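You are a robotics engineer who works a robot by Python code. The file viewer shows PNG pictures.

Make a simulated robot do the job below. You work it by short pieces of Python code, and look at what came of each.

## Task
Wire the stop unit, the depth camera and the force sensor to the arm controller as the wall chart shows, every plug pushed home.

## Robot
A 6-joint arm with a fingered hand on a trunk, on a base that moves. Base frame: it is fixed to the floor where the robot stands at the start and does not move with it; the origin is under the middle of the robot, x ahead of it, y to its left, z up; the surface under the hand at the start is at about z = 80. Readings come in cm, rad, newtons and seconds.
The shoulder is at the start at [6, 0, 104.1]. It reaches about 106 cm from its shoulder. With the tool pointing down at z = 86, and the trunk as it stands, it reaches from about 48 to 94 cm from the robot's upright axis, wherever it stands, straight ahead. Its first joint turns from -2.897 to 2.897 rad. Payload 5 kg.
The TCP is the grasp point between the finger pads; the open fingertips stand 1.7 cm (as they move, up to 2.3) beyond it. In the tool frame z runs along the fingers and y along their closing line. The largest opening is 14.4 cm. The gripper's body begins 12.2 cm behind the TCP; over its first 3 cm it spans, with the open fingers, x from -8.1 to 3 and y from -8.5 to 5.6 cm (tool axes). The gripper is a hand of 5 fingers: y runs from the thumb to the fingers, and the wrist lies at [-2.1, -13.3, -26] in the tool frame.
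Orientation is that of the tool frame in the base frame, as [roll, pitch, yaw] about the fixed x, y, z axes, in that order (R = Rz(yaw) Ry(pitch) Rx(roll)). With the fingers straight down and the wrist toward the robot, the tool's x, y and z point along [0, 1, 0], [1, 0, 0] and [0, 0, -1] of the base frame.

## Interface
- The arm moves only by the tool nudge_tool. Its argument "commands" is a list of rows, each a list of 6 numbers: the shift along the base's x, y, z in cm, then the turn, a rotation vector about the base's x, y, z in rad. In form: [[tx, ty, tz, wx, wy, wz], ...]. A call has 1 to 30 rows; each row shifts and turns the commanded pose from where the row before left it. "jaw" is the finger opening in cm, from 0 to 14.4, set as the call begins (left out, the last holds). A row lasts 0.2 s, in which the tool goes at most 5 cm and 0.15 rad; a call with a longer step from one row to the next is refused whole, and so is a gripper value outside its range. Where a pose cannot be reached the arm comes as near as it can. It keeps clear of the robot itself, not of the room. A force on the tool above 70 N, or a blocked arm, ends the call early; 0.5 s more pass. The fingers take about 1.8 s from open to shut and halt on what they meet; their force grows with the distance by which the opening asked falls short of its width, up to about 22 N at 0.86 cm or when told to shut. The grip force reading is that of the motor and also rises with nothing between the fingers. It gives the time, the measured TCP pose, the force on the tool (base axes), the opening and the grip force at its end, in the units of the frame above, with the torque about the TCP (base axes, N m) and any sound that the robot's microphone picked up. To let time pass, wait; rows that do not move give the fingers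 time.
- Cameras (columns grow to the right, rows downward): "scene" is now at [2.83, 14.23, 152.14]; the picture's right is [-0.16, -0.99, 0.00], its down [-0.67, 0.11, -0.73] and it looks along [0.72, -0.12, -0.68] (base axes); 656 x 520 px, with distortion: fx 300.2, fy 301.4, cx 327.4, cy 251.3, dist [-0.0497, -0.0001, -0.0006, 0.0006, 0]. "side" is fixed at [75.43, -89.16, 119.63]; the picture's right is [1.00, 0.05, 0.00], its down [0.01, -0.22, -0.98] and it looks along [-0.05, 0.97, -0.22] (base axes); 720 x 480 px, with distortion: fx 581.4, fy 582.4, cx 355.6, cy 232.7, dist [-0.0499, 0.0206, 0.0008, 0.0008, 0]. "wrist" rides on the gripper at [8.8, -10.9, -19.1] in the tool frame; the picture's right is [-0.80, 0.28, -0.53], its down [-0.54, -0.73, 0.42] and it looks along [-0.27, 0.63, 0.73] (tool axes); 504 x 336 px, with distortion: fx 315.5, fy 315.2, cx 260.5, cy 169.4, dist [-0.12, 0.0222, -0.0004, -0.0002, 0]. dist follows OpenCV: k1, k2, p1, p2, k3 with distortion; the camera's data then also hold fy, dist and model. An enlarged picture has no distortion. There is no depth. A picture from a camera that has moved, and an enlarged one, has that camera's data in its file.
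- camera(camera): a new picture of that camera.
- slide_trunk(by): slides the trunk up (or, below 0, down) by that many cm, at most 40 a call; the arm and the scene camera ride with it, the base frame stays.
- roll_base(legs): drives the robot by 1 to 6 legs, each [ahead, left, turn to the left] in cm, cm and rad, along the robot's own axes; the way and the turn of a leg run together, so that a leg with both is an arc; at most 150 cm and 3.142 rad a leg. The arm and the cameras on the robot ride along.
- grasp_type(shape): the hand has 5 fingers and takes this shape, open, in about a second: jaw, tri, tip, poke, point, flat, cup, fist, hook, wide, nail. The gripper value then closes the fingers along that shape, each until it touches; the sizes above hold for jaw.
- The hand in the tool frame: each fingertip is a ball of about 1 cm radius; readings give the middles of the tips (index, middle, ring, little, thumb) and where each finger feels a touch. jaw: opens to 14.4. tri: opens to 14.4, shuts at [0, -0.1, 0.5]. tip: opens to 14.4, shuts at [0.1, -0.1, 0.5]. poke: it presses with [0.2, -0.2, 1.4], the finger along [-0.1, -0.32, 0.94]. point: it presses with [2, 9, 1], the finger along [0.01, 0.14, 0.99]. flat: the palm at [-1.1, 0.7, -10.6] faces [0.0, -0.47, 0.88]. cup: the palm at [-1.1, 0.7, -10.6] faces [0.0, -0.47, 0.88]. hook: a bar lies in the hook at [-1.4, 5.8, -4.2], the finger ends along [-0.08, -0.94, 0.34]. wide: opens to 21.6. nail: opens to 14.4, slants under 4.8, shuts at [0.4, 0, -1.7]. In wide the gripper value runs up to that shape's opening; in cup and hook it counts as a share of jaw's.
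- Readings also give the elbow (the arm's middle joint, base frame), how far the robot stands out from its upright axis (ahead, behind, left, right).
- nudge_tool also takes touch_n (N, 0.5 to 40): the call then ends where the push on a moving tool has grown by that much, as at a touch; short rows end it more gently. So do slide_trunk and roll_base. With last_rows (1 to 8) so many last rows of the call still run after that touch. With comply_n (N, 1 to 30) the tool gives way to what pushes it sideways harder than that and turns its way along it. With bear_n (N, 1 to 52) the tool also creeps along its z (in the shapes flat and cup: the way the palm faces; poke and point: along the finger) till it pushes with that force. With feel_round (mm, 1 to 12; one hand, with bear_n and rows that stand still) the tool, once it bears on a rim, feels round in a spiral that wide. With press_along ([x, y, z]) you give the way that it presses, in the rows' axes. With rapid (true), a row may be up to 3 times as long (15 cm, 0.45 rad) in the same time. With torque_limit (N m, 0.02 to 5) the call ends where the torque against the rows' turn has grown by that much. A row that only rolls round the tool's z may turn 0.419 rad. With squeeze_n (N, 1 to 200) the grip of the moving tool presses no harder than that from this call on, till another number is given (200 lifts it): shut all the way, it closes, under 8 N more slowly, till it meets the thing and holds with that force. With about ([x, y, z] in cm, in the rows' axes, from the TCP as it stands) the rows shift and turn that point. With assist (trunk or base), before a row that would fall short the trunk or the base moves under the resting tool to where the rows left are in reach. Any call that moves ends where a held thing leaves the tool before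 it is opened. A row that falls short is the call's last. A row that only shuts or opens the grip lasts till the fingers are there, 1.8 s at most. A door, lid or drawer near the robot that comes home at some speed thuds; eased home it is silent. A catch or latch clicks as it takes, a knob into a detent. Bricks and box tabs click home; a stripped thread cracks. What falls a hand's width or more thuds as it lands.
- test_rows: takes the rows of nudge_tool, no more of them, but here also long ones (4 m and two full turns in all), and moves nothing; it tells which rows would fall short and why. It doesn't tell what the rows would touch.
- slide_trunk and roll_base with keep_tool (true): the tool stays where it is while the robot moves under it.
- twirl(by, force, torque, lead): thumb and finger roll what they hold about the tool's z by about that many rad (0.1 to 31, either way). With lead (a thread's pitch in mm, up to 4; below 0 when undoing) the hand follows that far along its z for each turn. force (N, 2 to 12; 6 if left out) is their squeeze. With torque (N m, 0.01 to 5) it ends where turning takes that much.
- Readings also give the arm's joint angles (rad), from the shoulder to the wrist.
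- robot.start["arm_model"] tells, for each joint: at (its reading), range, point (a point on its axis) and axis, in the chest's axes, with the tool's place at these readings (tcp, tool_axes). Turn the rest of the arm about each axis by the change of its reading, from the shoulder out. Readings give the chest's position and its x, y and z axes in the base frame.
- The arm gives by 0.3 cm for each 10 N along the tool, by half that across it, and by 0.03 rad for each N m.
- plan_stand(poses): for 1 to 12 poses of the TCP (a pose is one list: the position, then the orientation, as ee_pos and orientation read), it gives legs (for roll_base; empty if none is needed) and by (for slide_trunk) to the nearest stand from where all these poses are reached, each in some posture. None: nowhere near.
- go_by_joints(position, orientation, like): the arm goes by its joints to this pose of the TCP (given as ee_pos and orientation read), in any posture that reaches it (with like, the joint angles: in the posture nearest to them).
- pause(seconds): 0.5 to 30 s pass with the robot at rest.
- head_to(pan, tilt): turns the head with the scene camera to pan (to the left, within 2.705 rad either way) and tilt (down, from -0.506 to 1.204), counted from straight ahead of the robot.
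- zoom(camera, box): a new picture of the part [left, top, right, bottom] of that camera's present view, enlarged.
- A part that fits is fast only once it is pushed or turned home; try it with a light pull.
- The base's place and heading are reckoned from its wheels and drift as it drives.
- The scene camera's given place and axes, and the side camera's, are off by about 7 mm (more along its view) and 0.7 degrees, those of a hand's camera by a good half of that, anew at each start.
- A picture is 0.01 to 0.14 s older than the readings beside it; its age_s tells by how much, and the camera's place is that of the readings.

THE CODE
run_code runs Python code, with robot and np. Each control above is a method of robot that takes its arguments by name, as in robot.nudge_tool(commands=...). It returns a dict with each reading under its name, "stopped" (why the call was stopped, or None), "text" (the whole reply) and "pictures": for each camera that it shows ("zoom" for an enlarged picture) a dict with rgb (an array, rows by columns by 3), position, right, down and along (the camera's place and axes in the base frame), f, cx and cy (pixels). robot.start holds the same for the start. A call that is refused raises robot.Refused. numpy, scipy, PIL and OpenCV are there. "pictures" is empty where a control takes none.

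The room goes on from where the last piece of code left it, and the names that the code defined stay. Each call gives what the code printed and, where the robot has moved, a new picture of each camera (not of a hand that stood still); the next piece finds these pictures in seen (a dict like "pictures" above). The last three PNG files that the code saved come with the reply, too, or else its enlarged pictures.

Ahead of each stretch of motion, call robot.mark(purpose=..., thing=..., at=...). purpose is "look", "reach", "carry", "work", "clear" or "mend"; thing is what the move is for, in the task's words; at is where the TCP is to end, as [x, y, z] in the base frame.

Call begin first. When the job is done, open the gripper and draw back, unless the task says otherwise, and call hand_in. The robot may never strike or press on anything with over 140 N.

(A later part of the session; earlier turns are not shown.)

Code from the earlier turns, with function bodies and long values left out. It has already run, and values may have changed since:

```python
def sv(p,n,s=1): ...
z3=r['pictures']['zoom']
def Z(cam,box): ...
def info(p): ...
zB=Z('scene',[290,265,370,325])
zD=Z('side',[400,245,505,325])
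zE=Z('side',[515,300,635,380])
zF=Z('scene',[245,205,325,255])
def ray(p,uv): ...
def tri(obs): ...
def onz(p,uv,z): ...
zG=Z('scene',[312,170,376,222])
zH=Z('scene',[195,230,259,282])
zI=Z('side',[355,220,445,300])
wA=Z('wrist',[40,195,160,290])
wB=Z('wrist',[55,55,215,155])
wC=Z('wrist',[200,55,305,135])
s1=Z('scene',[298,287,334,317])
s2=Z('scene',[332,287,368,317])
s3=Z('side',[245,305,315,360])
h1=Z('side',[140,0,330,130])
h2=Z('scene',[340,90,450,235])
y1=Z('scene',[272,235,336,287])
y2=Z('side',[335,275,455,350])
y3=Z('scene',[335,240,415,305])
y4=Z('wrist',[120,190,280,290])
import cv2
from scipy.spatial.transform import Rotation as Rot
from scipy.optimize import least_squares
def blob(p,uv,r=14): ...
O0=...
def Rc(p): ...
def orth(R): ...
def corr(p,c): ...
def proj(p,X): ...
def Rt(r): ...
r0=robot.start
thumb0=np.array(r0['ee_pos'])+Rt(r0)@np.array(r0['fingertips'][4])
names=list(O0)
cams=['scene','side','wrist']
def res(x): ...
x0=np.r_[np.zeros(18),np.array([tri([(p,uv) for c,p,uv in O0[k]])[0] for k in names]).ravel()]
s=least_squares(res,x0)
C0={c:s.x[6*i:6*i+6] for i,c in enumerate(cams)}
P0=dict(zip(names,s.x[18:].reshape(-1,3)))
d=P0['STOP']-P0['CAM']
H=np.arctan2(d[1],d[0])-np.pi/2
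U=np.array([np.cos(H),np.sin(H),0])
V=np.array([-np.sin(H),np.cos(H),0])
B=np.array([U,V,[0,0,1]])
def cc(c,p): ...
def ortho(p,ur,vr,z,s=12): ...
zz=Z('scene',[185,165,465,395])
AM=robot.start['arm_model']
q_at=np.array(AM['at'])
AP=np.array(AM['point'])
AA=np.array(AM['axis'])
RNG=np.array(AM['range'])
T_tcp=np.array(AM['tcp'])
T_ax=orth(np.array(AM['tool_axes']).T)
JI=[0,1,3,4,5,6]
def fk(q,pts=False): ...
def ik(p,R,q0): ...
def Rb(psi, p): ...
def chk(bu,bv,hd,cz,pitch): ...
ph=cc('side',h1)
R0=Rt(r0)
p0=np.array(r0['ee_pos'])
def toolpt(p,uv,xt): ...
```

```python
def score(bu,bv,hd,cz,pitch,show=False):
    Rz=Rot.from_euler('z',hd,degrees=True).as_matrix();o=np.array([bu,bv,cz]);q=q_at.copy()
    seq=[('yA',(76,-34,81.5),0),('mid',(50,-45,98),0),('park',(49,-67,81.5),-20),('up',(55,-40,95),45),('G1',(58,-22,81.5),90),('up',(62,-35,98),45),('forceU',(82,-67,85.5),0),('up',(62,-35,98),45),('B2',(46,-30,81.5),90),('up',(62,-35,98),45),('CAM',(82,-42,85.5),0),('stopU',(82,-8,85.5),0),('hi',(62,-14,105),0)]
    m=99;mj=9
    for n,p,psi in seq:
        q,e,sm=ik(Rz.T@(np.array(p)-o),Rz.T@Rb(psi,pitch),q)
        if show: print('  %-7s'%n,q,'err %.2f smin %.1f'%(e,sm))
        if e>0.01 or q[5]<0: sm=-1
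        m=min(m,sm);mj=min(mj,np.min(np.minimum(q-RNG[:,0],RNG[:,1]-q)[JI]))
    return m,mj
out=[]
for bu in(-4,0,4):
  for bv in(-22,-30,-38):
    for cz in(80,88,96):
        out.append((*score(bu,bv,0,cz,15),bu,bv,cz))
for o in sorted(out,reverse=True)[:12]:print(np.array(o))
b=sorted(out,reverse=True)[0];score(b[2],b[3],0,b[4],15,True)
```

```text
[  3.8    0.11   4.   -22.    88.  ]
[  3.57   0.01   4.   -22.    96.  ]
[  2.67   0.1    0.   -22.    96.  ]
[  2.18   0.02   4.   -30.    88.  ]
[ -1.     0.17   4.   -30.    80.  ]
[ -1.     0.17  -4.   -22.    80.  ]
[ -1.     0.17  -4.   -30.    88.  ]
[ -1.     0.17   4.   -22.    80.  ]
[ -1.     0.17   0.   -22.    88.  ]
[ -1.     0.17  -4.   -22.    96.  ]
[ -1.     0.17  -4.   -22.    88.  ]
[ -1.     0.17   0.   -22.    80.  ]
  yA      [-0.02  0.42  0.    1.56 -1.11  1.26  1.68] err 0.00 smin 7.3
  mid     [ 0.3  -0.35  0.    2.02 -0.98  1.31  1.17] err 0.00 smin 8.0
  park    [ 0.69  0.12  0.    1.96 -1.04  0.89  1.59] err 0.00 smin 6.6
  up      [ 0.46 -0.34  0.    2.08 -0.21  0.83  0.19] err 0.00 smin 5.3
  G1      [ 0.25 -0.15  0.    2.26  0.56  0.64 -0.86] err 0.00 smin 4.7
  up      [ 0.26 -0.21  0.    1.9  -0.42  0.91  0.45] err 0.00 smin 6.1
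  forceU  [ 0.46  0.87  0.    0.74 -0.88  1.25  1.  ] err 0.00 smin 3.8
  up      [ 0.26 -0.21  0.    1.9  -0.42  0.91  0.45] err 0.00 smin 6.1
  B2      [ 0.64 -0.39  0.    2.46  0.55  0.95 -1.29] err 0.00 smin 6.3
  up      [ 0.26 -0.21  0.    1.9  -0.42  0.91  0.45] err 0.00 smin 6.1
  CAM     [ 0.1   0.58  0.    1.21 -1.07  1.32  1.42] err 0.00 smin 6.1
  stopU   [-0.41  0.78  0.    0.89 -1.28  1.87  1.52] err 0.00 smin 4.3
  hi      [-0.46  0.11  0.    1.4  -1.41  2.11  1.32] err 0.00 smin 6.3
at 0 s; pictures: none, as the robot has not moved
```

```python
def ik_fast(p,R,q0,it=30):
    q=np.array(q0,float).copy()
    for _ in range(it):
        Rr=np.eye(3);t=np.zeros(3);ax=[];pt=[]
        for i in JI:
            a=AA[i]/np.linalg.norm(AA[i]);ax.append(Rr@a);pt.append(Rr@AP[i]+t)
            Ri=cv2.Rodrigues(a*(q[i]-q_at[i]))[0];t=Rr@(AP[i]-Ri@AP[i])+t;Rr=Rr@Ri
        pp=Rr@T_tcp+t;RR=Rr@T_ax;ax=np.array(ax);pt=np.array(pt)
        e=np.r_[p-pp,20*cv2.Rodrigues(R@RR.T)[0].ravel()]
        J=np.vstack([np.cross(ax,pp-pt).T,20*ax.T])
        if np.linalg.norm(e)<1e-3: break
        dq=np.linalg.solve(J.T@J+0.05*np.eye(6),J.T@e);dq*=min(1,0.3/np.abs(dq).max());q[JI]+=dq
    return q,np.linalg.norm(e),np.linalg.svd(J)[1][-1]
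SEQ=[('mid',(58,-35,100),45),('yA',(76,-34,81.5),0),('mid',(50,-45,98),0),('park',(49,-67,81.5),-20),('up',(55,-40,95),45),('G1',(58,-22,81.5),90),('up',(62,-35,98),45),('forceU',(82,-67,85.5),0),('up',(62,-35,98),45),('B2',(46,-30,81.5),90),('up',(62,-35,98),45),('CAM',(82,-42,85.5),0),('stopU',(82,-8,85.5),0),('hi',(62,-14,105),0)]
def score(bu,bv,hd,cz,pitch,show=False):
    Rz=Rot.from_euler('z',hd,degrees=True).as_matrix();o=np.array([bu,bv,cz]);q=np.array([.2,-.2,0,1.9,-.4,.9,.4])
    m=99;mj=9;pl=None
    for n,p,psi in SEQ:
        p=np.array(p,float)
        for a in ([1] if pl is None else [.25,.5,.75,1]):
            pp=p if pl is None else pl+(p-pl)*a;ps=psi if pl is None else sl+(psi-sl)*a
            q,e,sm=ik_fast(Rz.T@(pp-o),Rz.T@Rb(ps,pitch),q)
            if e>0.01 or q[5]<0: sm=-1
            m=min(m,sm);mj=min(mj,np.min(np.minimum(q-RNG[:,0],RNG[:,1]-q)[JI]))
        pl,sl=p,psi
        if show: print('  %-7s'%n,q,'err %.2f smin %.1f'%(e,sm))
    return m,mj
out=[]
for bu in(-2,1,4):
  for bv in(-18,-23,-28,-33):
    for cz in(84,88,92,96):
        out.append((*score(bu,bv,0,cz,15),bu,bv,cz))
for o in sorted(out,reverse=True)[:20]:print(np.array(o))
def pose(p,psi,pitch): return list(B.T@np.array(p,float))+list(Rot.from_matrix(B.T@Rb(psi,pitch)).as_euler('xyz'))
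print(robot.plan_stand(poses=[[float(a) for a in pose(p,psi,15)] for n,p,psi in SEQ if n not in('mid','up')])['text'])
```

```text
[  4.03   0.1    4.   -23.    88.  ]
[  3.76   0.04   4.   -23.    92.  ]
[  3.47   0.08   4.   -18.    96.  ]
[  3.36   0.12   4.   -18.    92.  ]
[  3.2   -0.03   4.   -28.    92.  ]
[  3.19   0.17   4.   -23.    84.  ]
[  3.06  -0.01   4.   -23.    96.  ]
[  3.05   0.1    1.   -23.    92.  ]
[  3.05   0.06   1.   -23.    96.  ]
[  2.94   0.04   4.   -28.    88.  ]
[  2.45  -0.     1.   -28.    96.  ]
[  2.45  -0.08   4.   -28.    96.  ]
[  2.37   0.17   4.   -18.    88.  ]
[  1.86  -0.12   4.   -33.    96.  ]
[  1.85   0.16   1.   -23.    88.  ]
[  1.75   0.11   4.   -28.    84.  ]
[  1.74  -0.07   4.   -33.    92.  ]
[  1.5    0.04   1.   -28.    92.  ]
[  1.36   0.14   1.   -18.    96.  ]
[ -1.     0.28   1.   -18.    84.  ]
legs: [[15.0, -7.5, 0.0], [0.0, 0.0, 0.262]]
by: 10.0
at 0 s; pictures: scene, wrist, side
```

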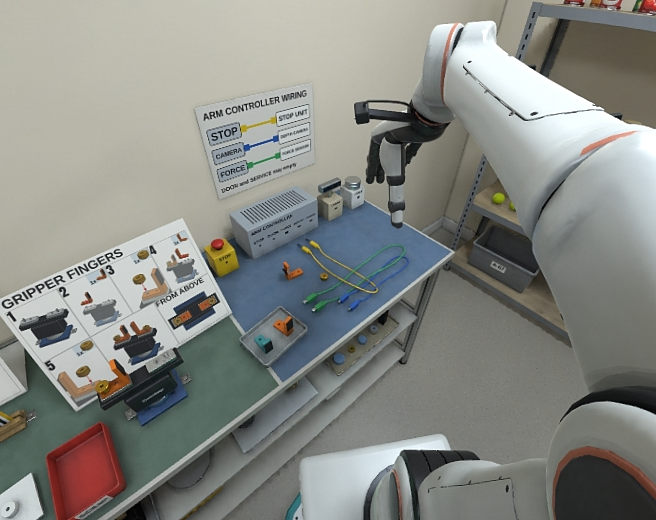

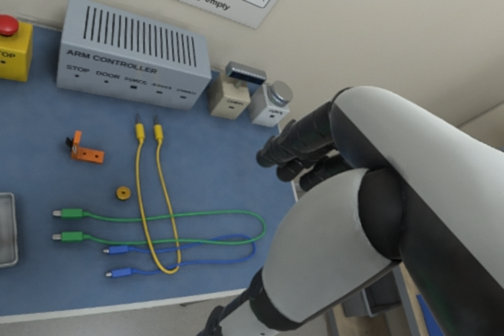

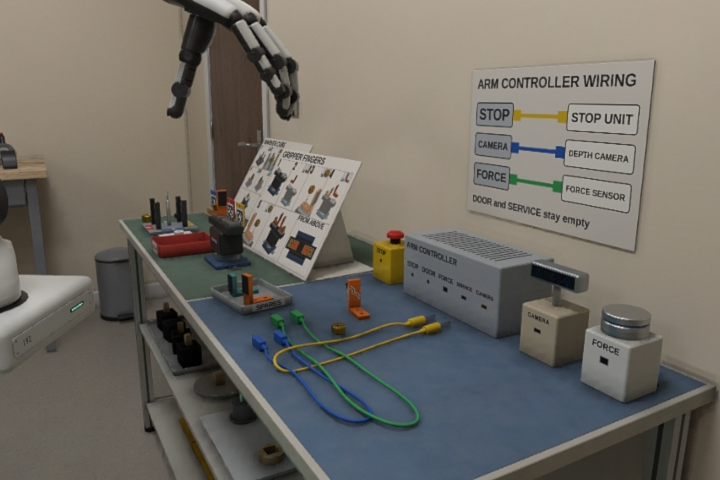

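```python
b1=Z('side',[0,200,360,480])
b2=Z('scene',[200,320,500,520])
sc=cc('scene',seen['scene']);sd=cc('side',seen['side'])
def und(p,uv):
    if 'dist' not in p: return uv
    K=np.array([[p['f'],0,p['cx']],[0,p['fy'],p['cy']],[0,0,1]])
    return cv2.undistortPoints(np.array([[uv]],float),K,np.array(p['dist']),P=K)[0,0]
print(tri([(sc,und(sc,(301,459))),(sd,und(sd,(88,279)))]))
print(onz(sc,und(sc,(445,434)),78))
```

```text
(array([17.73, 17.92, 85.84]), [0.24, 0.24])
[ 19.63 -13.92  78.  ]
at 0 s; pictures: 029_zoom.png, 030_zoom.png
```

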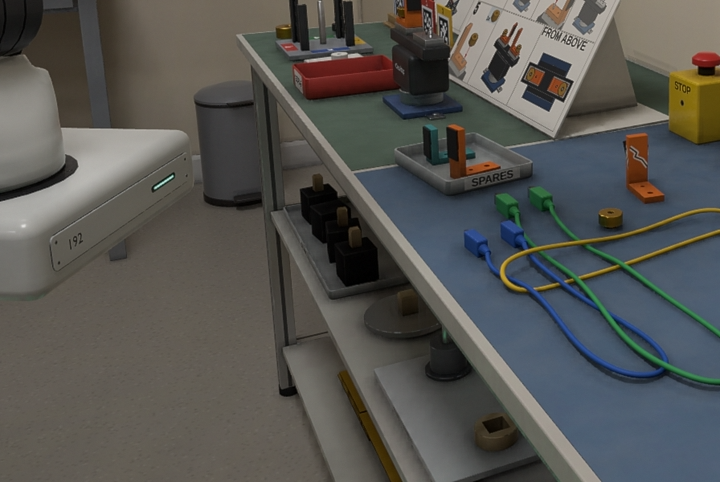

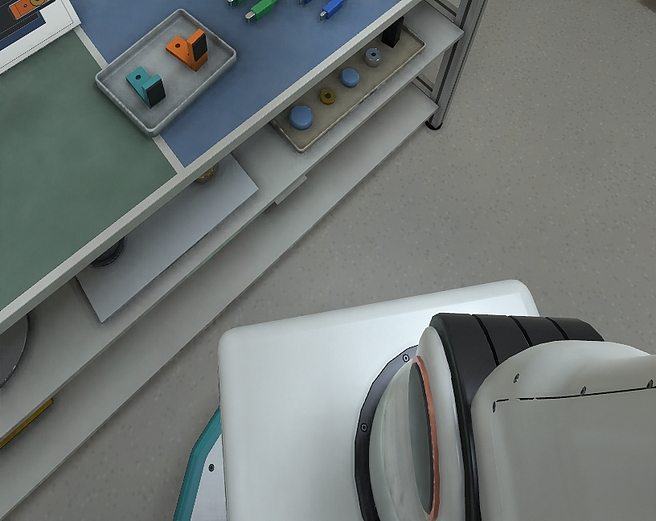

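```python
def T(*obs):
    x,e=tri([(cc(c,p),uv) for c,p,uv in obs]);return B@x,e
print('yA tip',T(('scene',y1,(266,94)),('side',y2,(600,264)),('wrist',wB,(271.5,200))))
print('yB tip',T(('scene',y1,(348,42)),('side',y2,(691,304)),('wrist',wB,(326,206))))
print('yA relief end',T(('scene',y1,(406,187)),('side',y2,(421,313)),('wrist',wB,(285,287))))
print('yB relief end',T(('scene',y1,(487,131)),('side',y2,(508,356)),('wrist',wB,(341,289))))
# silhouette fit of the bodies
from scipy.spatial import ConvexHull
sph=np.array([[np.cos(a)*np.cos(b),np.sin(a)*np.cos(b),np.sin(b)] for a in np.arange(12)*np.pi/6 for b in np.linspace(-np.pi/2,np.pi/2,7)])
def rbox(L,W,Hh,r=0.15):
    c=np.array([[i*(L/2-r),j*(W/2-r),k*(Hh/2-r)] for i in(-1,1) for j in(-1,1) for k in(-1,1)])
    return (c[:,None]+r*sph[None]).reshape(-1,3)
def rcyl(L,D,r=0.15):
    o=[]
    for a in np.arange(32)*np.pi/16:
        for s in(-1,1):
            for b in np.linspace(0,np.pi/2,4):
                rr=D/2-r+r*np.cos(b);o.append([s*(L/2-r+r*np.sin(b)),rr*np.cos(a),rr*np.sin(a)])
    return np.array(o)
def colmap(rgb,col):
    f=cv2.GaussianBlur(rgb.astype(np.float32),(0,0),0.8);r,g,b=f[...,0],f[...,1],f[...,2];s=r+g+b+20
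    return {'g':(g-np.maximum(r,b))/s,'b':(b-g)/s,'y':(np.minimum(r,g)-b)/s}[col]
from scipy.ndimage import map_coordinates
def edgefit(views,model,x0,col,free,w=8,its=6,prior=None):
    # model(x)-> Nx3 world points of a convex body
    x=np.array(x0,float);maps=[colmap(p['rgb'],col) for p in views]
    for it in range(its):
        meas=[]
        for p,m in zip(views,maps):
            q=proj(p,model(x));h=ConvexHull(q).vertices
            for i,j in zip(h,np.roll(h,-1)):
                e=q[j]-q[i];l=np.linalg.norm(e)
                if l<1e-6: continue
                n=np.array([e[1],-e[0]])/l
                k=int(l/3+np.random.rand())
                for a in (np.arange(k)+.5)/max(k,1):
                    c=q[i]+a*e;ts=np.arange(-w,w+.01,.5);pts=c+ts[:,None]*n
                    if pts.min()<1 or pts[:,0].max()>m.shape[1]-2 or pts[:,1].max()>m.shape[0]-2: continue
                    v=map_coordinates(m,[pts[:,1],pts[:,0]],order=1);g=-np.gradient(v)
                    if v[:4].mean()-v[-4:].mean()<0.06: continue
                    kk=np.argmax(g);lo,hi=max(0,kk-4),min(len(g),kk+5);gg=np.clip(g[lo:hi],0,None)
                    meas.append((p,i,j,a,n,c+n*(gg@ts[lo:hi]/gg.sum())))
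        def f(y):
            xx=x.copy();xx[free]=y;M=model(xx);Q={id(p):proj(p,M) for p in views}
            e=[(Q[id(p)][i]*(1-a)+Q[id(p)][j]*a-t)@n for p,i,j,a,n,t in meas]
            return np.r_[e,prior(xx)] if prior else np.array(e)
        s=least_squares(f,x[free],loss='soft_l1',f_scale=0.7);x[free]=s.x
    return x,np.median(np.abs(s.fun)),len(meas)
def Rp(x): return Rot.from_euler('xyz',x[3:6],degrees=True).as_matrix()
def mbox(x): return (rbox(*x[6:9])@Rp(x).T+x[:3])@B
def mcyl(x): return (rcyl(*x[6:8])@Rp(x).T+x[:3])@B
def draw(p,pts_list,s=1):
    im=p['rgb'].copy()
    if s!=1: im=cv2.resize(im,None,fx=s,fy=s,interpolation=cv2.INTER_CUBIC)
    for P in pts_list:
        q=(np.atleast_2d(proj(p,P))+.5)*s-.5
        if len(q)>3: cv2.polylines(im,[np.round(q[ConvexHull(q).vertices]*16).astype(np.int32)],True,(255,0,0),1,cv2.LINE_AA,4)
        else:
            for a in q: cv2.drawMarker(im,tuple(np.round(a).astype(int).tolist()),(255,0,255),cv2.MARKER_CROSS,9,1)
    return im
PL={}
for n,col,vs,x0 in [('G1','g',[cc('scene',s1),cc('side',s3),cc('wrist',wA)],[57.2,-21.9,80.9,0,0,90,3.3,1.3,1.8]),
 ('G2','g',[cc('scene',s1),cc('side',s3),cc('wrist',wA)],[53.2,-21.9,80.9,0,0,90,3.3,1.3,1.8]),
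 ('B1','b',[cc('scene',s2),cc('side',s3),cc('wrist',wA)],[50.7,-29.5,80.9,0,0,93,3,1.2,1.8]),
 ('B2','b',[cc('scene',s2),cc('side',s3),cc('wrist',wA)],[46.8,-29.5,80.9,0,0,95,3,1.2,1.8])]:
    x,e,k=edgefit(vs,mbox,x0,col,[0,1,2,5],w=20);x,e,k=edgefit(vs,mbox,x,col,list(range(9)),w=6);PL[n]=x;print(n,x,e,k)
for n,x0 in [('YA',[76.2,-33.7,80.8,0,0,0,3,1.6]),('YB',[76.4,-37.7,80.8,0,0,0,3,1.6])]:
    vs=[cc('scene',y1),cc('side',y2),cc('wrist',wB)]
    x,e,k=edgefit(vs,mcyl,x0,'y',[0,1,2,5],w=16);x,e,k=edgefit(vs,mcyl,x,'y',[0,1,2,4,5,6,7],w=5);PL[n]=x;print(n,x,e,k)
sv(draw(cc('side',s3),[mbox(PL[n]) for n in('G1','G2','B1','B2')]),'a.png')
sv(draw(cc('scene',zB),[mbox(PL[n]) for n in('G1','G2','B1','B2')]),'b.png')
sv(draw(cc('side',y2),[mcyl(PL[n]) for n in('YA','YB')]),'c.png')
```

```text
yA tip (array([ 80.18, -33.19,  80.69]), [0.05, 0.05, 0.04])
yB tip (array([ 80.57, -37.18,  80.67]), [0.06, 0.07, 0.09])
yA relief end (array([ 72.95, -33.96,  80.76]), [0.06, 0.05, 0.06])
yB relief end (array([ 73.35, -37.91,  80.77]), [0.07, 0.02, 0.08])
G1 [ 57.31 -21.62  80.97   0.16   0.2   91.65   3.16   1.37   1.75] 0.3711105994219001 307
G2 [ 53.31 -21.76  80.99  -0.27   0.36  91.37   3.17   1.38   1.76] 0.41138920175756905 315
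B1 [ 50.9  -29.16  81.    -0.8    0.03  94.32   3.14   1.18   1.75] 0.4410717648495391 290
B2 [ 46.94 -29.56  81.02   0.2    0.05  95.21   3.13   1.16   1.75] 0.3289207314465745 300
YA [ 75.65 -33.65  80.78   0.     0.2    6.54   3.28   1.6 ] 0.393588337152561 210
YB [ 76.1  -37.65  80.77   0.     0.31   6.31   3.24   1.62] 0.29132764287377966 205
at 0 s; pictures: a.png, b.png, c.png
```

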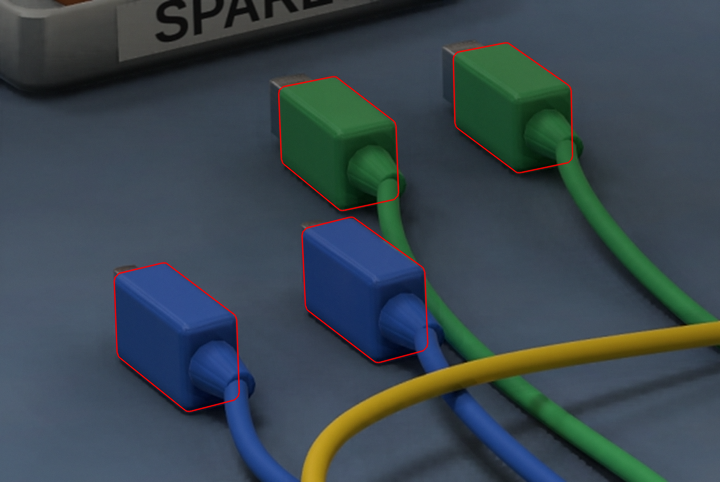

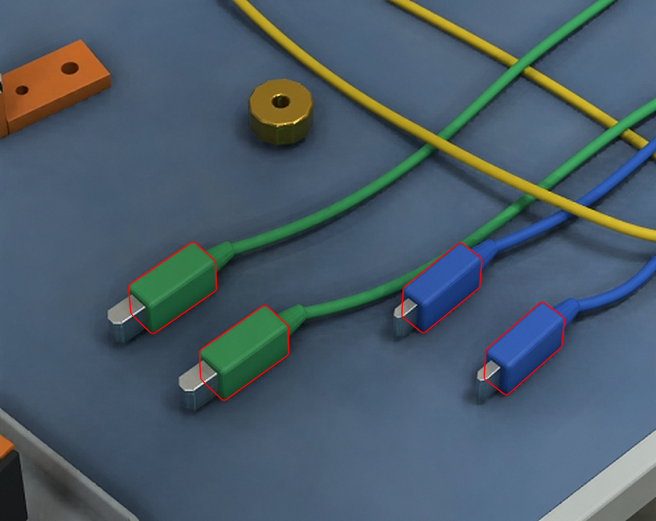

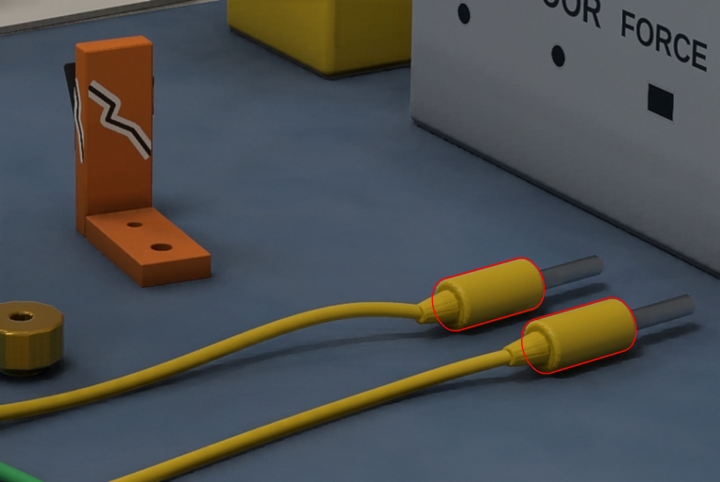

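```python
LOG=[]
def W(p): return B.T@np.array(p,float)
def mark(purpose,thing,at): robot.mark(purpose=purpose,thing=thing,at=[round(float(a),1) for a in W(at)])
cur=robot.start['robot x, y, heading']
tgt=W((4,-23,0))[:2]-np.array(cur[:2]);th=H-cur[2]
Vm=np.array([[np.sin(th)/th,-(1-np.cos(th))/th],[(1-np.cos(th))/th,np.sin(th)/th]])
al=np.linalg.solve(Vm,tgt);print(al,th)
mark('reach','yellow plug',(58,-27,104))
r=robot.roll_base(legs=[[float(al[0]),float(al[1]),float(th)]]);print(r['text'])
if not r['stopped']:
    r=robot.slide_trunk(by=-15);print(r['text'])
    r=robot.grasp_type(shape='tip');print(r['text'])
```

```text
[  9.86 -21.11] 0.5528926155541314
t: 2.2
ee_pos: [62.91, 7.13, 119.04]
orientation: [-3.14, 0.001, 2.13]
ft_force: [0.0, -0.3, 0.5]
moment: [-0.01, -0.03, -0.01]
gripper_width: 14.37
grasp_force: 0.0
shape: jaw
fingertips: [[0.96, 8.06, 0.48], [-1.59, 8.25, 0.61], [-3.86, 8.33, 0.04], [-6.14, 7.99, -2.58], [-0.04, -8.24, 0.27]]
joint angles: [0.183, -0.276, 0.0, 1.801, -0.183, 1.154, -0.536]
elbow: [14.55, -16.85, 139.53]
trunk travel left (down, up): [-45.0, 14.0]
robot x, y, heading: [14.91, -17.94, 0.553]
stands out: [64.5, 31.9, 31.9, 31.9]
chest position: [15.13, -17.79, 104.06]
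chest axes: [[0.847, 0.5316, -0.0004], [-0.5316, 0.847, -0.0002], [0.0002, 0.0004, 1.0]]
head pan, tilt: [-0.159, 0.75]
t: 4.6
ee_pos: [62.85, 7.18, 104.01]
orientation: [3.141, 0.003, 2.13]
ft_force: [0.4, -0.1, 1.0]
moment: [0.03, -0.04, 0.0]
gripper_width: 14.37
grasp_force: 0.0
shape: jaw
fingertips: [[0.96, 8.06, 0.48], [-1.59, 8.25, 0.61], [-3.86, 8.33, 0.04], [-6.14, 7.99, -2.58], [-0.04, -8.24, 0.27]]
joint angles: [0.183, -0.278, 0.0, 1.801, -0.183, 1.154, -0.536]
elbow: [14.6, -16.89, 124.32]
trunk travel left (down, up): [-30.0, 29.0]
robot x, y, heading: [14.91, -17.94, 0.553]
stands out: [64.4, 31.9, 31.9, 31.9]
chest position: [15.14, -17.75, 89.14]
chest axes: [[0.8472, 0.5312, -0.0004], [-0.5312, 0.8472, -0.0003], [0.0002, 0.0005, 1.0]]
head pan, tilt: [-0.159, 0.75]
t: 5.5
ee_pos: [62.83, 7.18, 104.0]
orientation: [-3.141, 0.002, 2.13]
ft_force: [0.2, -0.2, 0.1]
moment: [0.0, 0.01, 0.01]
gripper_width: 13.98
grasp_force: 0.0
shape: tip
fingertips: [[0.11, 7.61, 0.61], [-1.26, -0.47, -5.96], [-3.67, -1.09, -7.19], [-5.21, -1.31, -7.91], [-0.04, -8.24, 0.27]]
joint angles: [0.183, -0.279, 0.0, 1.803, -0.185, 1.154, -0.532]
elbow: [14.6, -16.89, 124.32]
trunk travel left (down, up): [-30.0, 29.0]
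robot x, y, heading: [14.91, -17.94, 0.553]
stands out: [62.6, 31.9, 31.9, 31.9]
chest position: [15.14, -17.75, 89.14]
chest axes: [[0.8472, 0.5312, -0.0003], [-0.5312, 0.8472, -0.0003], [0.0001, 0.0004, 1.0]]
head pan, tilt: [-0.159, 0.75]
at 5 s; pictures: scene, wrist, side
```

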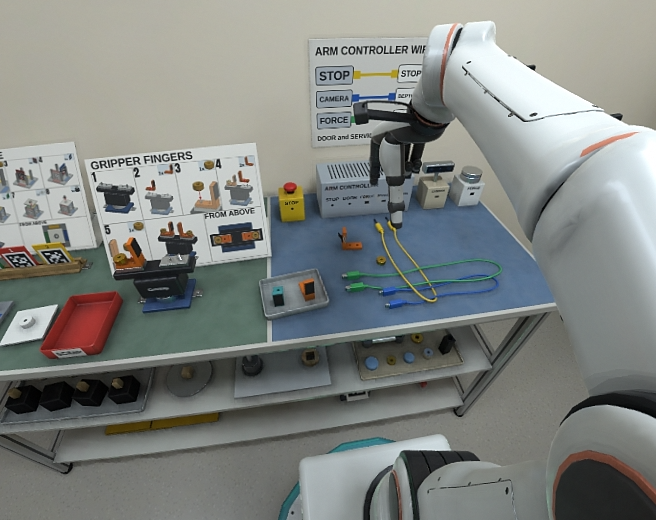

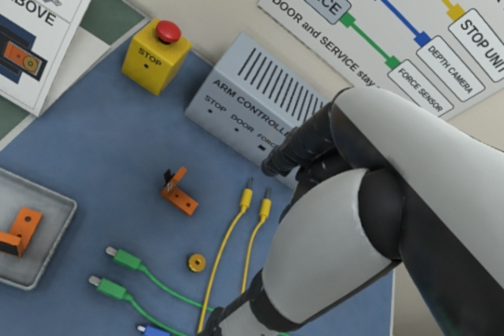

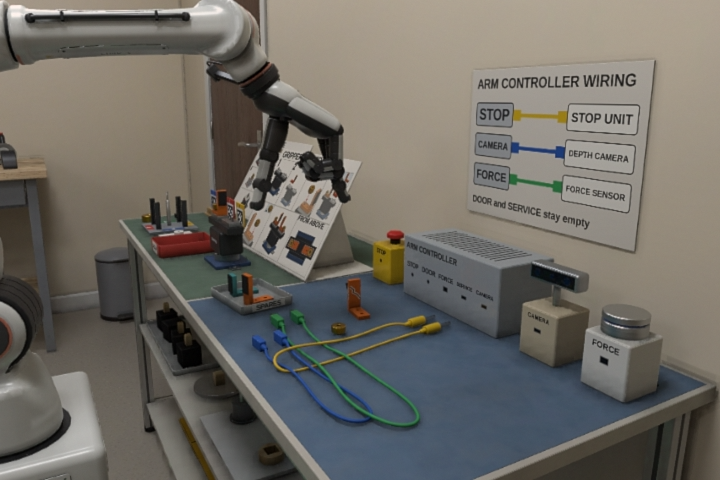

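```python
r1=r
n1=Z('scene',[272,170,392,265])
n2=Z('scene',[405,160,495,230])
n3=Z('side',[235,85,385,215])
```

```text
at 5 s; pictures: 035_zoom.png, 036_zoom.png, 037_zoom.png
```

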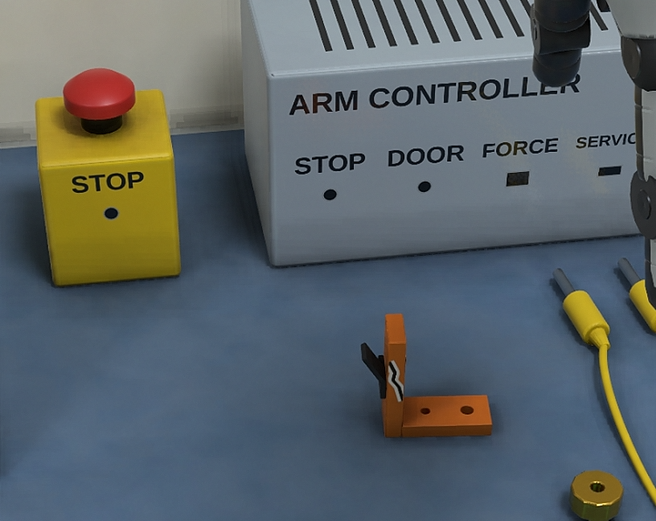

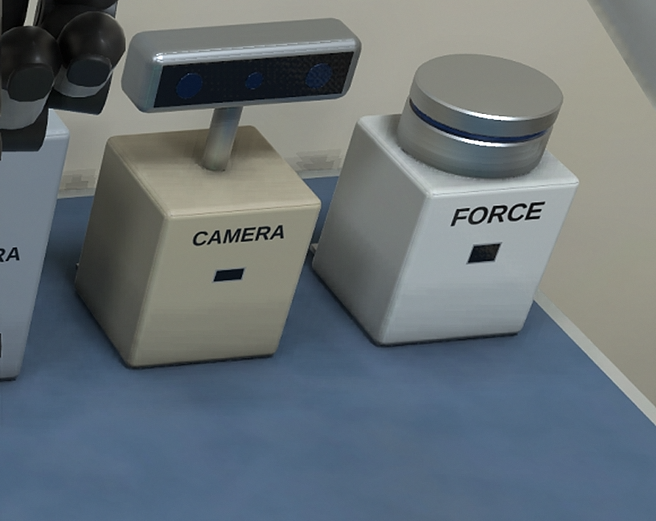

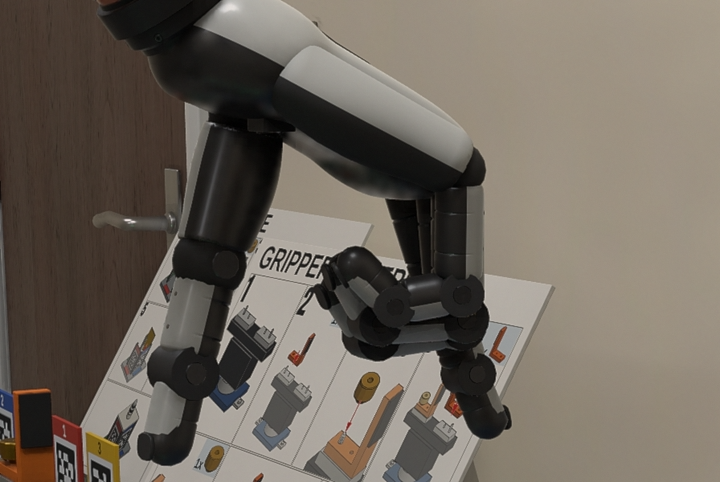

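```python
n4=Z('wrist',[110,20,290,160])
n5=Z('wrist',[140,150,300,280])
n6=Z('scene',[325,205,425,285])
```

```text
at 5 s; pictures: 038_zoom.png, 039_zoom.png, 040_zoom.png
```

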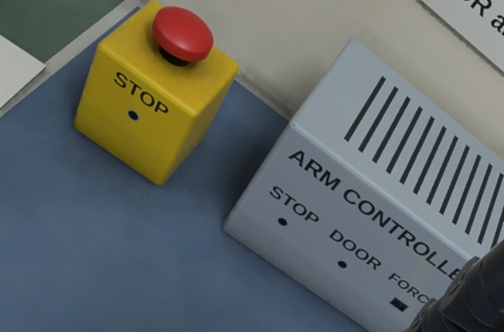

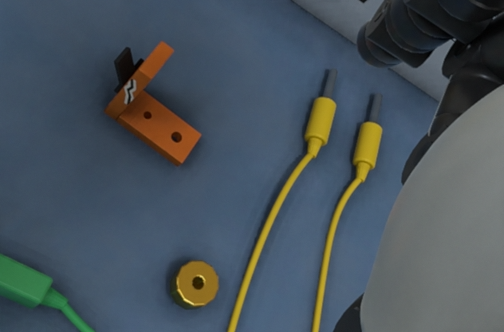

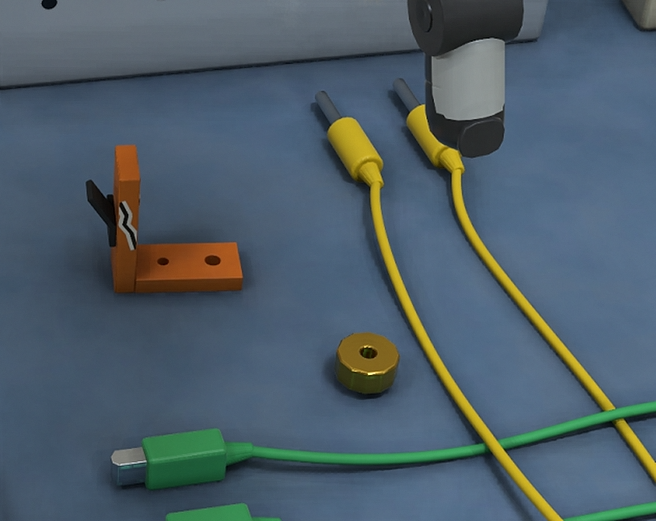

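```python
OB=[]  # (point, cam, view, pic, uv, sigma)
for k,v in O0.items():
    for c,p,uv in v: OB.append((k,c,0,p,uv,0.7 if k not in('nut','oh1','oh2') else 1.3))
def add(c,view,p,d,r=14,ref=True):
    for k,uv in d.items():
        sg=1.3
        if ref and k not in('nut','oh1','oh2','ytA','ytB'):
            b=blob(p,uv,r)
            if np.hypot(b[0]-uv[0],b[1]-uv[1])<2.5: uv=b;sg=0.7
            else: print('far',k,b,uv)
        OB.append((k,c,view,p,uv,sg))
add('scene',1,n1,{'stopU':(111,213),'STOP':(330,194.5),'DOOR':(424.5,186.5),'FORCE':(517.5,178.5),'SERV':(609.5,171),'oh1':(467,410),'oh2':(425.5,411),'nut':(597.5,487)},r=16)
add('scene',1,n2,{'camU':(229,274.5),'forceU':(485,253)},r=24)
add('scene',1,n6,{'oh1':(213,260),'oh2':(163,261),'nut':(368,352)})
add('wrist',1,n4,{'stopU':(133,115.5),'STOP':(282.5,221.5),'DOOR':(342.5,264.5),'FORCE':(399.5,304.5)},r=13)
add('wrist',1,n5,{'oh1':(176.5,137),'oh2':(147.5,114.5),'nut':(198.5,282.5)})
def tips(r): return np.array(r['ee_pos'])+np.array(r['fingertips'])@Rt(r).T
HB=[('side',0,h1,(147,409),thumb0,3),('scene',0,h2,(330,476),thumb0,4),
    ('side',1,n3,(171,441),tips(r1)[4],2.5),('side',1,n3,(487,417),tips(r1)[0],2.5),('scene',1,n6,(465,122),tips(r1)[4],5),('wrist',1,n5,(381,45),tips(r1)[0],3)]
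def shift(p,D):
    # planar drift about the start position
    q=dict(p);Rz=Rot.from_euler('z',D[2]).as_matrix();c=np.array([15.,-18,0])
    q['position']=Rz@(np.array(p['position'])-c)+c+[D[0],D[1],0]
    for a in('right','down','along'): q[a]=Rz@p[a]
    return q
def BA():
    global CC,DD,P,VN,H,U,V,B
    names=sorted({o[0] for o in OB});views=sorted({(o[1],o[2]) for o in OB+[(0,)+h[:2] for h in HB] if o[1]!='side'})
    def un(x):
        C={c:x[6*i:6*i+6] for i,c in enumerate(cams)};D=x[18:21];N=dict(zip(views,x[21:21+6*len(views)].reshape(-1,6)));Pp=dict(zip(names,x[21+6*len(views):].reshape(-1,3)))
        return C,D,N,Pp
    def res(x):
        C,D,N,Pp=un(x);e=[];cache={}
        def cam(c,v,p):
            if id(p) not in cache:
                q=corr(p,C[c]+(N[(c,v)] if c!='side' else 0))
                cache[id(p)]=shift(q,D) if (c=='side' or v==0) else q
            return cache[id(p)]
        for k,c,v,p,uv,sg in OB: e+=list((proj(cam(c,v,p),Pp[k])-uv)/sg)
        for c,v,p,uv,X,sg in HB:
            if v==0: X=shift({'position':X,'right':X,'down':X,'along':X},D)['position']
            e+=list((proj(cam(c,v,p),X)-uv)/sg)
        for c,s in zip(cams,(1,1,.55)): e+=list(C[c][:3]/(np.array([.4,.4,.7])*s))+list(C[c][3:]/(0.007*s))
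        e+=list(D/[1,1,.02])
        for k in views: e+=list(N[k][:3]/0.04)+list(N[k][3:]/0.0012)
        zs=np.array([Pp[k][2] for k in('stopU','STOP','DOOR','FORCE','SERV','CAM','camU','forceU')]);e+=list((zs-zs.mean())/0.02)
        return np.array(e)
    x0=np.r_[np.concatenate([C0[c] for c in cams]),np.zeros(3+6*len(views)),np.array([P0[k] if k in P0 else tri([(o[3],o[4]) for o in OB if o[0]==k])[0] for k in names]).ravel()]
    s=least_squares(res,x0,x_scale='jac');CC,DD,VN,P=un(s.x)
    d=P['stopU']-P['forceU'];H=np.arctan2(d[1],d[0])-np.pi/2
    U=np.array([np.cos(H),np.sin(H),0]);V=np.array([-np.sin(H),np.cos(H),0]);B=np.array([U,V,[0,0,1]])
    sd=np.sqrt(np.diag(np.linalg.inv(s.jac.T@s.jac)));SD=un(sd)[3]
    print('cost',round(s.cost,1),len(s.fun),'drift',DD[:2],np.degrees(DD[2]),'heading',np.degrees(H))
    for c in cams: print(c,CC[c][:3],np.degrees(CC[c][3:]))
    for k in names: print('%-7s'%k,B@P[k],SD[k])
    print('hand res',s.fun[2*len(OB):2*len(OB)+2*len(HB)])
BA()
def cc(c,p,v=None):
    q=corr(p,CC[c]+(VN.get((c,v),0) if c!='side' else 0))
    return shift(q,DD) if (c=='side' or v==0) else q
def ball(X,r=0.95):
    g=np.random.RandomState(0).randn(600,3);return X+r*g/np.linalg.norm(g,axis=1)[:,None]
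sv(draw(cc('side',n3),[ball(tips(r1)[i]) for i in(0,4)],2),'a.png')
sv(draw(cc('wrist',n5,1),[ball(tips(r1)[i]) for i in(0,)],2),'b.png')
sv(draw(cc('scene',n6,1),[ball(tips(r1)[i]) for i in(4,)],1),'c.png')
```

```text
cost 18.1 171 drift [ 0.18 -0.12] 0.1524289268628811 heading 31.974690433876123
scene [-0.71 -0.25 -0.17] [ 0.55 -0.68 -0.33]
side [ 0.23 -0.45 -0.02] [-0.21  0.47 -0.12]
wrist [ 0.45 -0.13 -0.41] [ 0.11  0.37 -0.13]
CAM     [ 84.02 -42.8   85.02] [0.16 0.13 0.14]
DOOR    [ 84.01 -26.32  85.02] [0.14 0.14 0.14]
FORCE   [ 84.01 -31.82  85.02] [0.14 0.13 0.14]
SERV    [ 84.01 -37.31  85.02] [0.15 0.13 0.14]
STOP    [ 84.02 -20.83  85.02] [0.14 0.15 0.14]
camU    [ 84.01 -55.28  85.02] [0.18 0.14 0.14]
forceU  [ 84.02 -67.75  85.02] [0.21 0.17 0.14]
nut     [ 61.65 -30.65  81.64] [0.09 0.1  0.13]
oh1     [ 69.15 -25.81  80.81] [0.1  0.12 0.14]
oh2     [ 69.41 -23.63  80.81] [0.1  0.12 0.14]
stopU   [84.02 -8.33 85.02] [0.14 0.19 0.14]
hand res [-0.51 -1.09 -0.15 -0.03 -0.35 -0.13  0.22  1.32  0.26 -1.49  0.04 -0.91]
at 5 s; pictures: a.png, b.png, c.png
```

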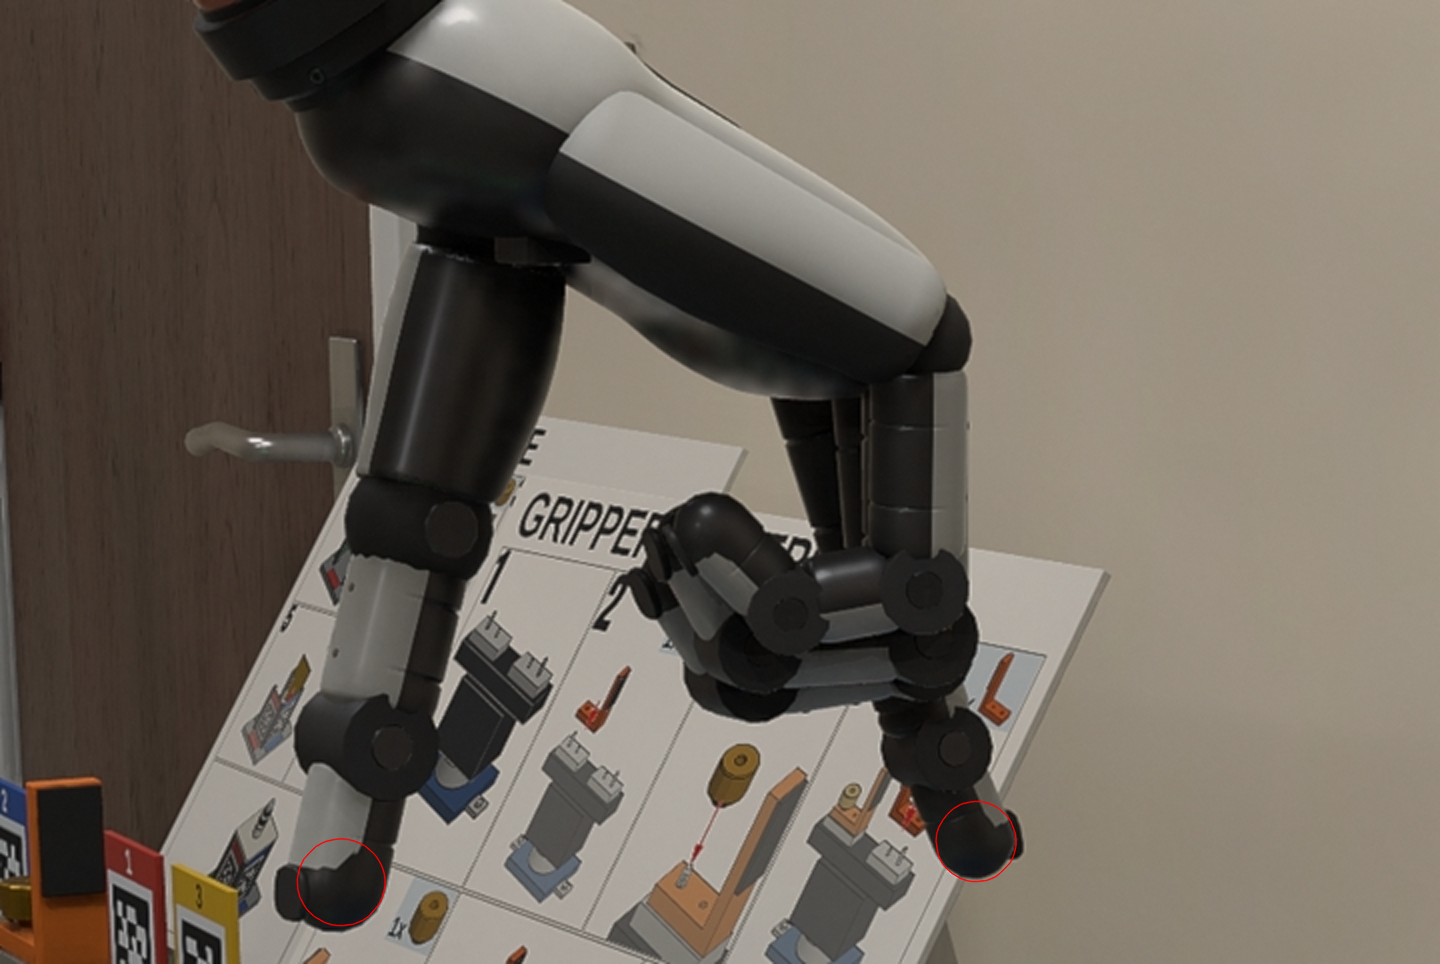

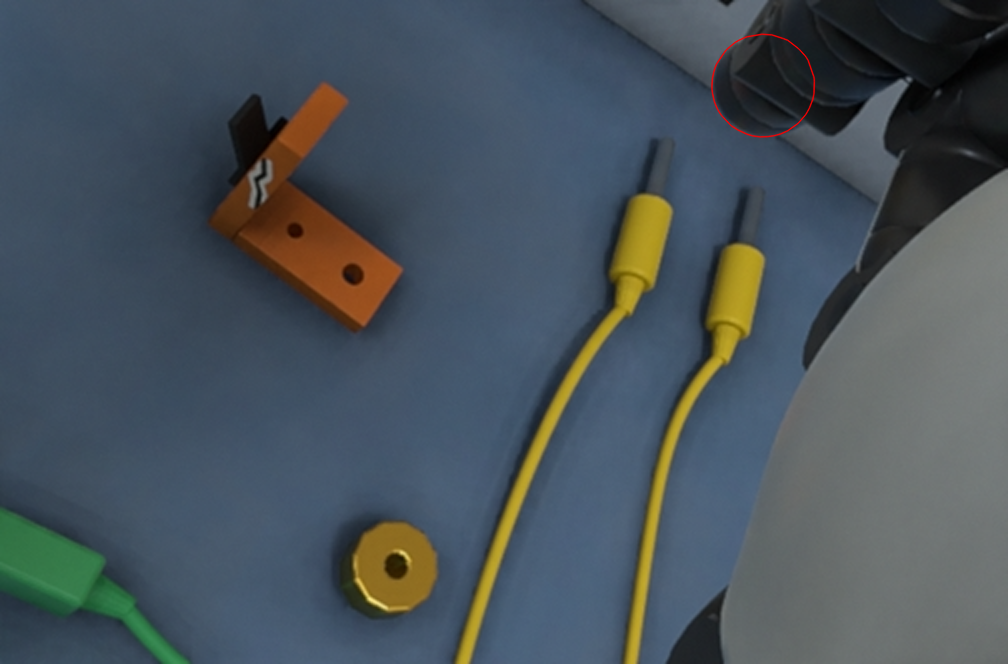

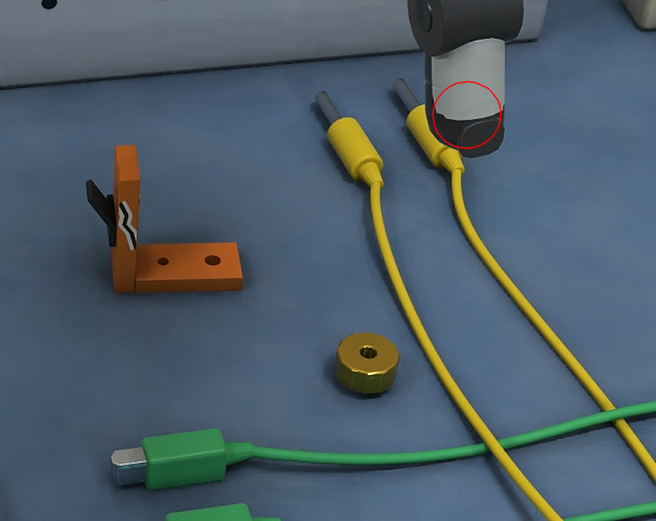

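```python
from scipy.interpolate import CubicSpline, PchipInterpolator
def refit():
    for n,col,vs in [('G1','g',[cc('scene',s1,0),cc('side',s3),cc('wrist',wA,0)]),('G2','g',[cc('scene',s1,0),cc('side',s3),cc('wrist',wA,0)]),('B1','b',[cc('scene',s2,0),cc('side',s3),cc('wrist',wA,0)]),('B2','b',[cc('scene',s2,0),cc('side',s3),cc('wrist',wA,0)])]:
        x,e,k=edgefit(vs,mbox,PL[n],col,[0,1,2,5],w=24);x,e,k=edgefit(vs,mbox,x,col,[0,1,2,5],w=6);PL[n]=x;print(n,x,e,k)
    for n in('YA','YB'):
        vs=[cc('scene',y1,0),cc('side',y2),cc('wrist',wB,0),cc('wrist',n5,1)]
        x,e,k=edgefit(vs,mcyl,PL[n],'y',[0,1,2,5],w=16);x,e,k=edgefit(vs,mcyl,x,'y',[0,1,2,5,6,7],w=5);PL[n]=x;print(n,x,e,k)
refit()
last=r1
def here(r=None):
    r=r or last;return B@np.array(r['ee_pos']),B@Rt(r)
def ang(R):
    # heading, pitch and roll of a tool frame (bench axes)
    y=R[:,1];psi=np.degrees(np.arctan2(y[0],-y[1]));return np.array([psi,np.degrees(np.arctan2(R[2,0],-R[2,2])),np.degrees(np.arcsin(y[2]))])
def rows_to(wps,v=3.5,w=0.11,start=None,ease=True):
    p0,R0=start or here()
    Ps=np.array([p0]+[np.array(a[0],float) for a in wps]);Rs=[R0]+[a[1] for a in wps]
    rv=np.array([Rot.from_matrix(R@R0.T).as_rotvec() for R in Rs])
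    seg=np.maximum(np.linalg.norm(np.diff(Ps,axis=0),axis=1)/v,np.array([Rot.from_matrix(b@a.T).magnitude() for a,b in zip(Rs,Rs[1:])])/w)+1e-3
    t=np.r_[0,np.cumsum(seg)];f=PchipInterpolator(t,np.c_[Ps,rv])
    n=max(1,int(np.ceil(t[-1]+(2 if ease else 0))))
    while True:
        sp=np.ones(n)
        if ease and n>=4: sp[0]=.4;sp[1]=.8;sp[-1]=.3;sp[-2]=.7
        ts=np.r_[0,np.cumsum(sp)]/sp.sum()*t[-1];X=f(ts);RR=Rot.from_rotvec(X[:,3:])
        rows=np.c_[np.diff(X[:,:3],axis=0)@B,(RR[1:]*RR[:-1].inv()).as_rotvec().reshape(-1,3)@B]
        if np.linalg.norm(rows[:,:3],axis=1).max()<4.9 and np.linalg.norm(rows[:,3:],axis=1).max()<0.147: return rows.tolist()
        n+=1
def brief(r):
    p,R=here(r)
    print('t',r['t'],'stop',r['stopped'],'| p',p,'ang',ang(R),'F',B@np.array(r['ft_force']),'w',r['gripper_width'],'gf',r['grasp_force'])
    print('   tips',r['fingertips'][0],r['fingertips'][4],'q',r['joint angles'])
    known=('t:','ee_pos','orientation','ft_force','moment','gripper_width','grasp_force','shape','fingertips:','joint angles','elbow','trunk travel','robot x','stands out','chest ','head pan')
    for l in r['text'].split('\n'):
        if not l.startswith(known): print('   >',l)
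def nudge(rows,**k):
    global last
    last=robot.nudge_tool(commands=[[float(a) for a in x] for x in rows],**k);LOG.append(last);brief(last);return last
def go(wps,v=3.5,w=0.11,ease=True,**k):
    rows=rows_to(wps,v,w,ease=ease);assert len(rows)<=30,len(rows);return nudge(rows,**k)
def test(wps,**k): print(robot.test_rows(commands=rows_to(wps,**k))['text'])
ya=PL['YA'];Rg=Rb(ya[5],15)
wps=[((69,-32.5,96),Rb(30,11)),((ya[0]-.3,ya[1]+.2,86.5),Rg)]
test(wps)
mark('reach','yellow plug (upper strand)',(ya[0]-.3,ya[1],81.5))
r=go(wps,jaw=2.6)
```

```text
G1 [ 57.52 -22.03  80.95   0.16   0.2   91.72   3.16   1.37   1.75] 0.5120011487766757 307
G2 [ 53.52 -22.18  80.95  -0.27   0.36  91.5    3.17   1.38   1.76] 0.5193776760056072 313
B1 [ 51.1  -29.6   80.96  -0.8    0.03  94.4    3.14   1.18   1.75] 0.5613073808414425 296
B2 [ 47.14 -29.99  80.96   0.2    0.05  95.23   3.13   1.16   1.75] 0.467577255548299 301
YA [ 75.89 -34.11  80.84   0.     0.2    6.45   3.25   1.62] 0.340303361309825 260
YB [ 76.31 -38.11  80.85   0.     0.31   6.28   3.27   1.62] 0.3595852082433582 261
every row is in reach
fingertips at the last pose, as now bent (base frame): [[87.0, 5.4, 85.9], [79.5, 9.8, 91.9], [77.2, 8.7, 92.4], [75.6, 7.9, 92.8], [76.9, 17.7, 86.2]]
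t 9.8 stop None | p [ 75.49 -33.75  86.63] ang [ 6.63 14.95  0.25] F [ 0.69  0.16 -0.6 ] w 2.7 gf 0.0
   tips [0.04, 2.28, 0.52] [0.0, -2.43, 0.47] q [-0.026, 0.349, 0.0, 1.559, -1.08, 1.232, 1.553]
   > joints allow a turn about the tool's z of: [1.396, -0.873]
at 10 s; pictures: scene, wrist, side
```

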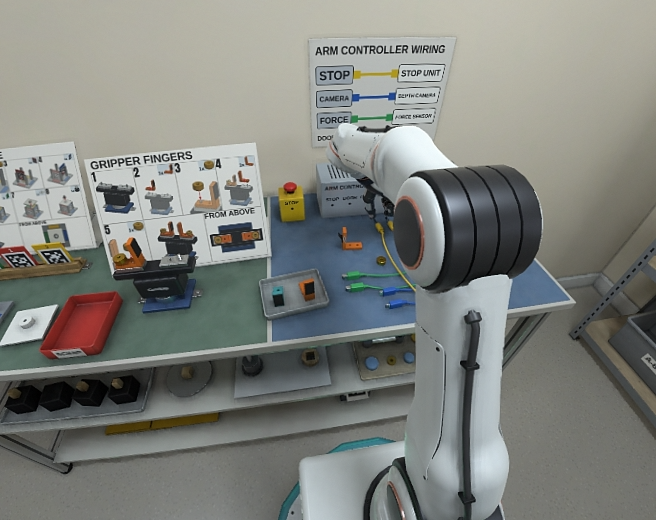

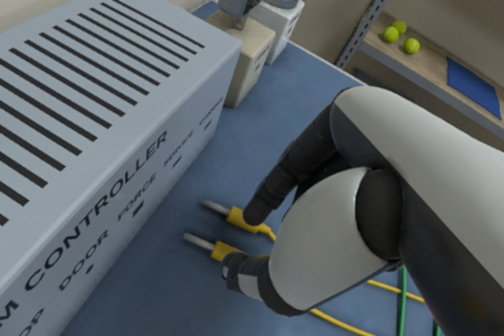

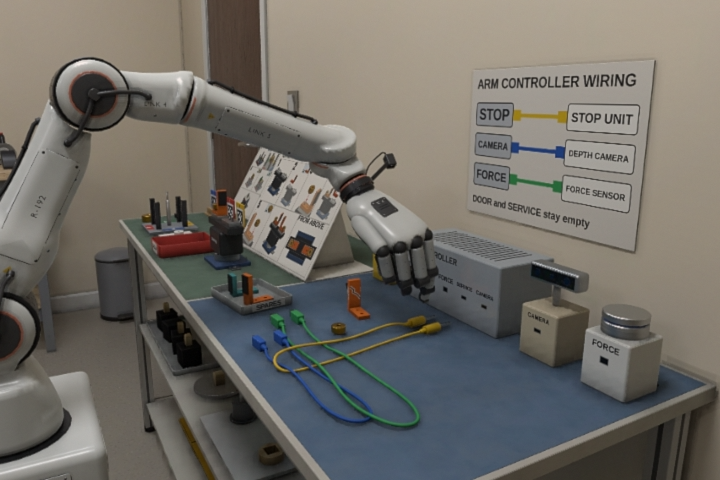

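```python
r2=last
m1=Z('wrist',[70,130,290,300]);m2=Z('side',[385,255,505,340]);m3=Z('scene',[345,180,415,250])
pts=[P[k] for k in P]
def marks(p,extra=[],s=2): return draw(p,[P[k][None] for k in P]+[ball(tips(last)[i],rr) for i,rr in((0,.95),(4,1.0))]+extra,s)
ex=[mcyl(PL['YA']),mcyl(PL['YB'])]
sv(marks(cc('wrist',m1),ex),'a.png');sv(marks(cc('side',m2),ex,1.5),'b.png');sv(marks(cc('scene',m3),ex,1.5),'c.png')
```

```text
at 10 s; pictures: a.png, b.png, c.png
```

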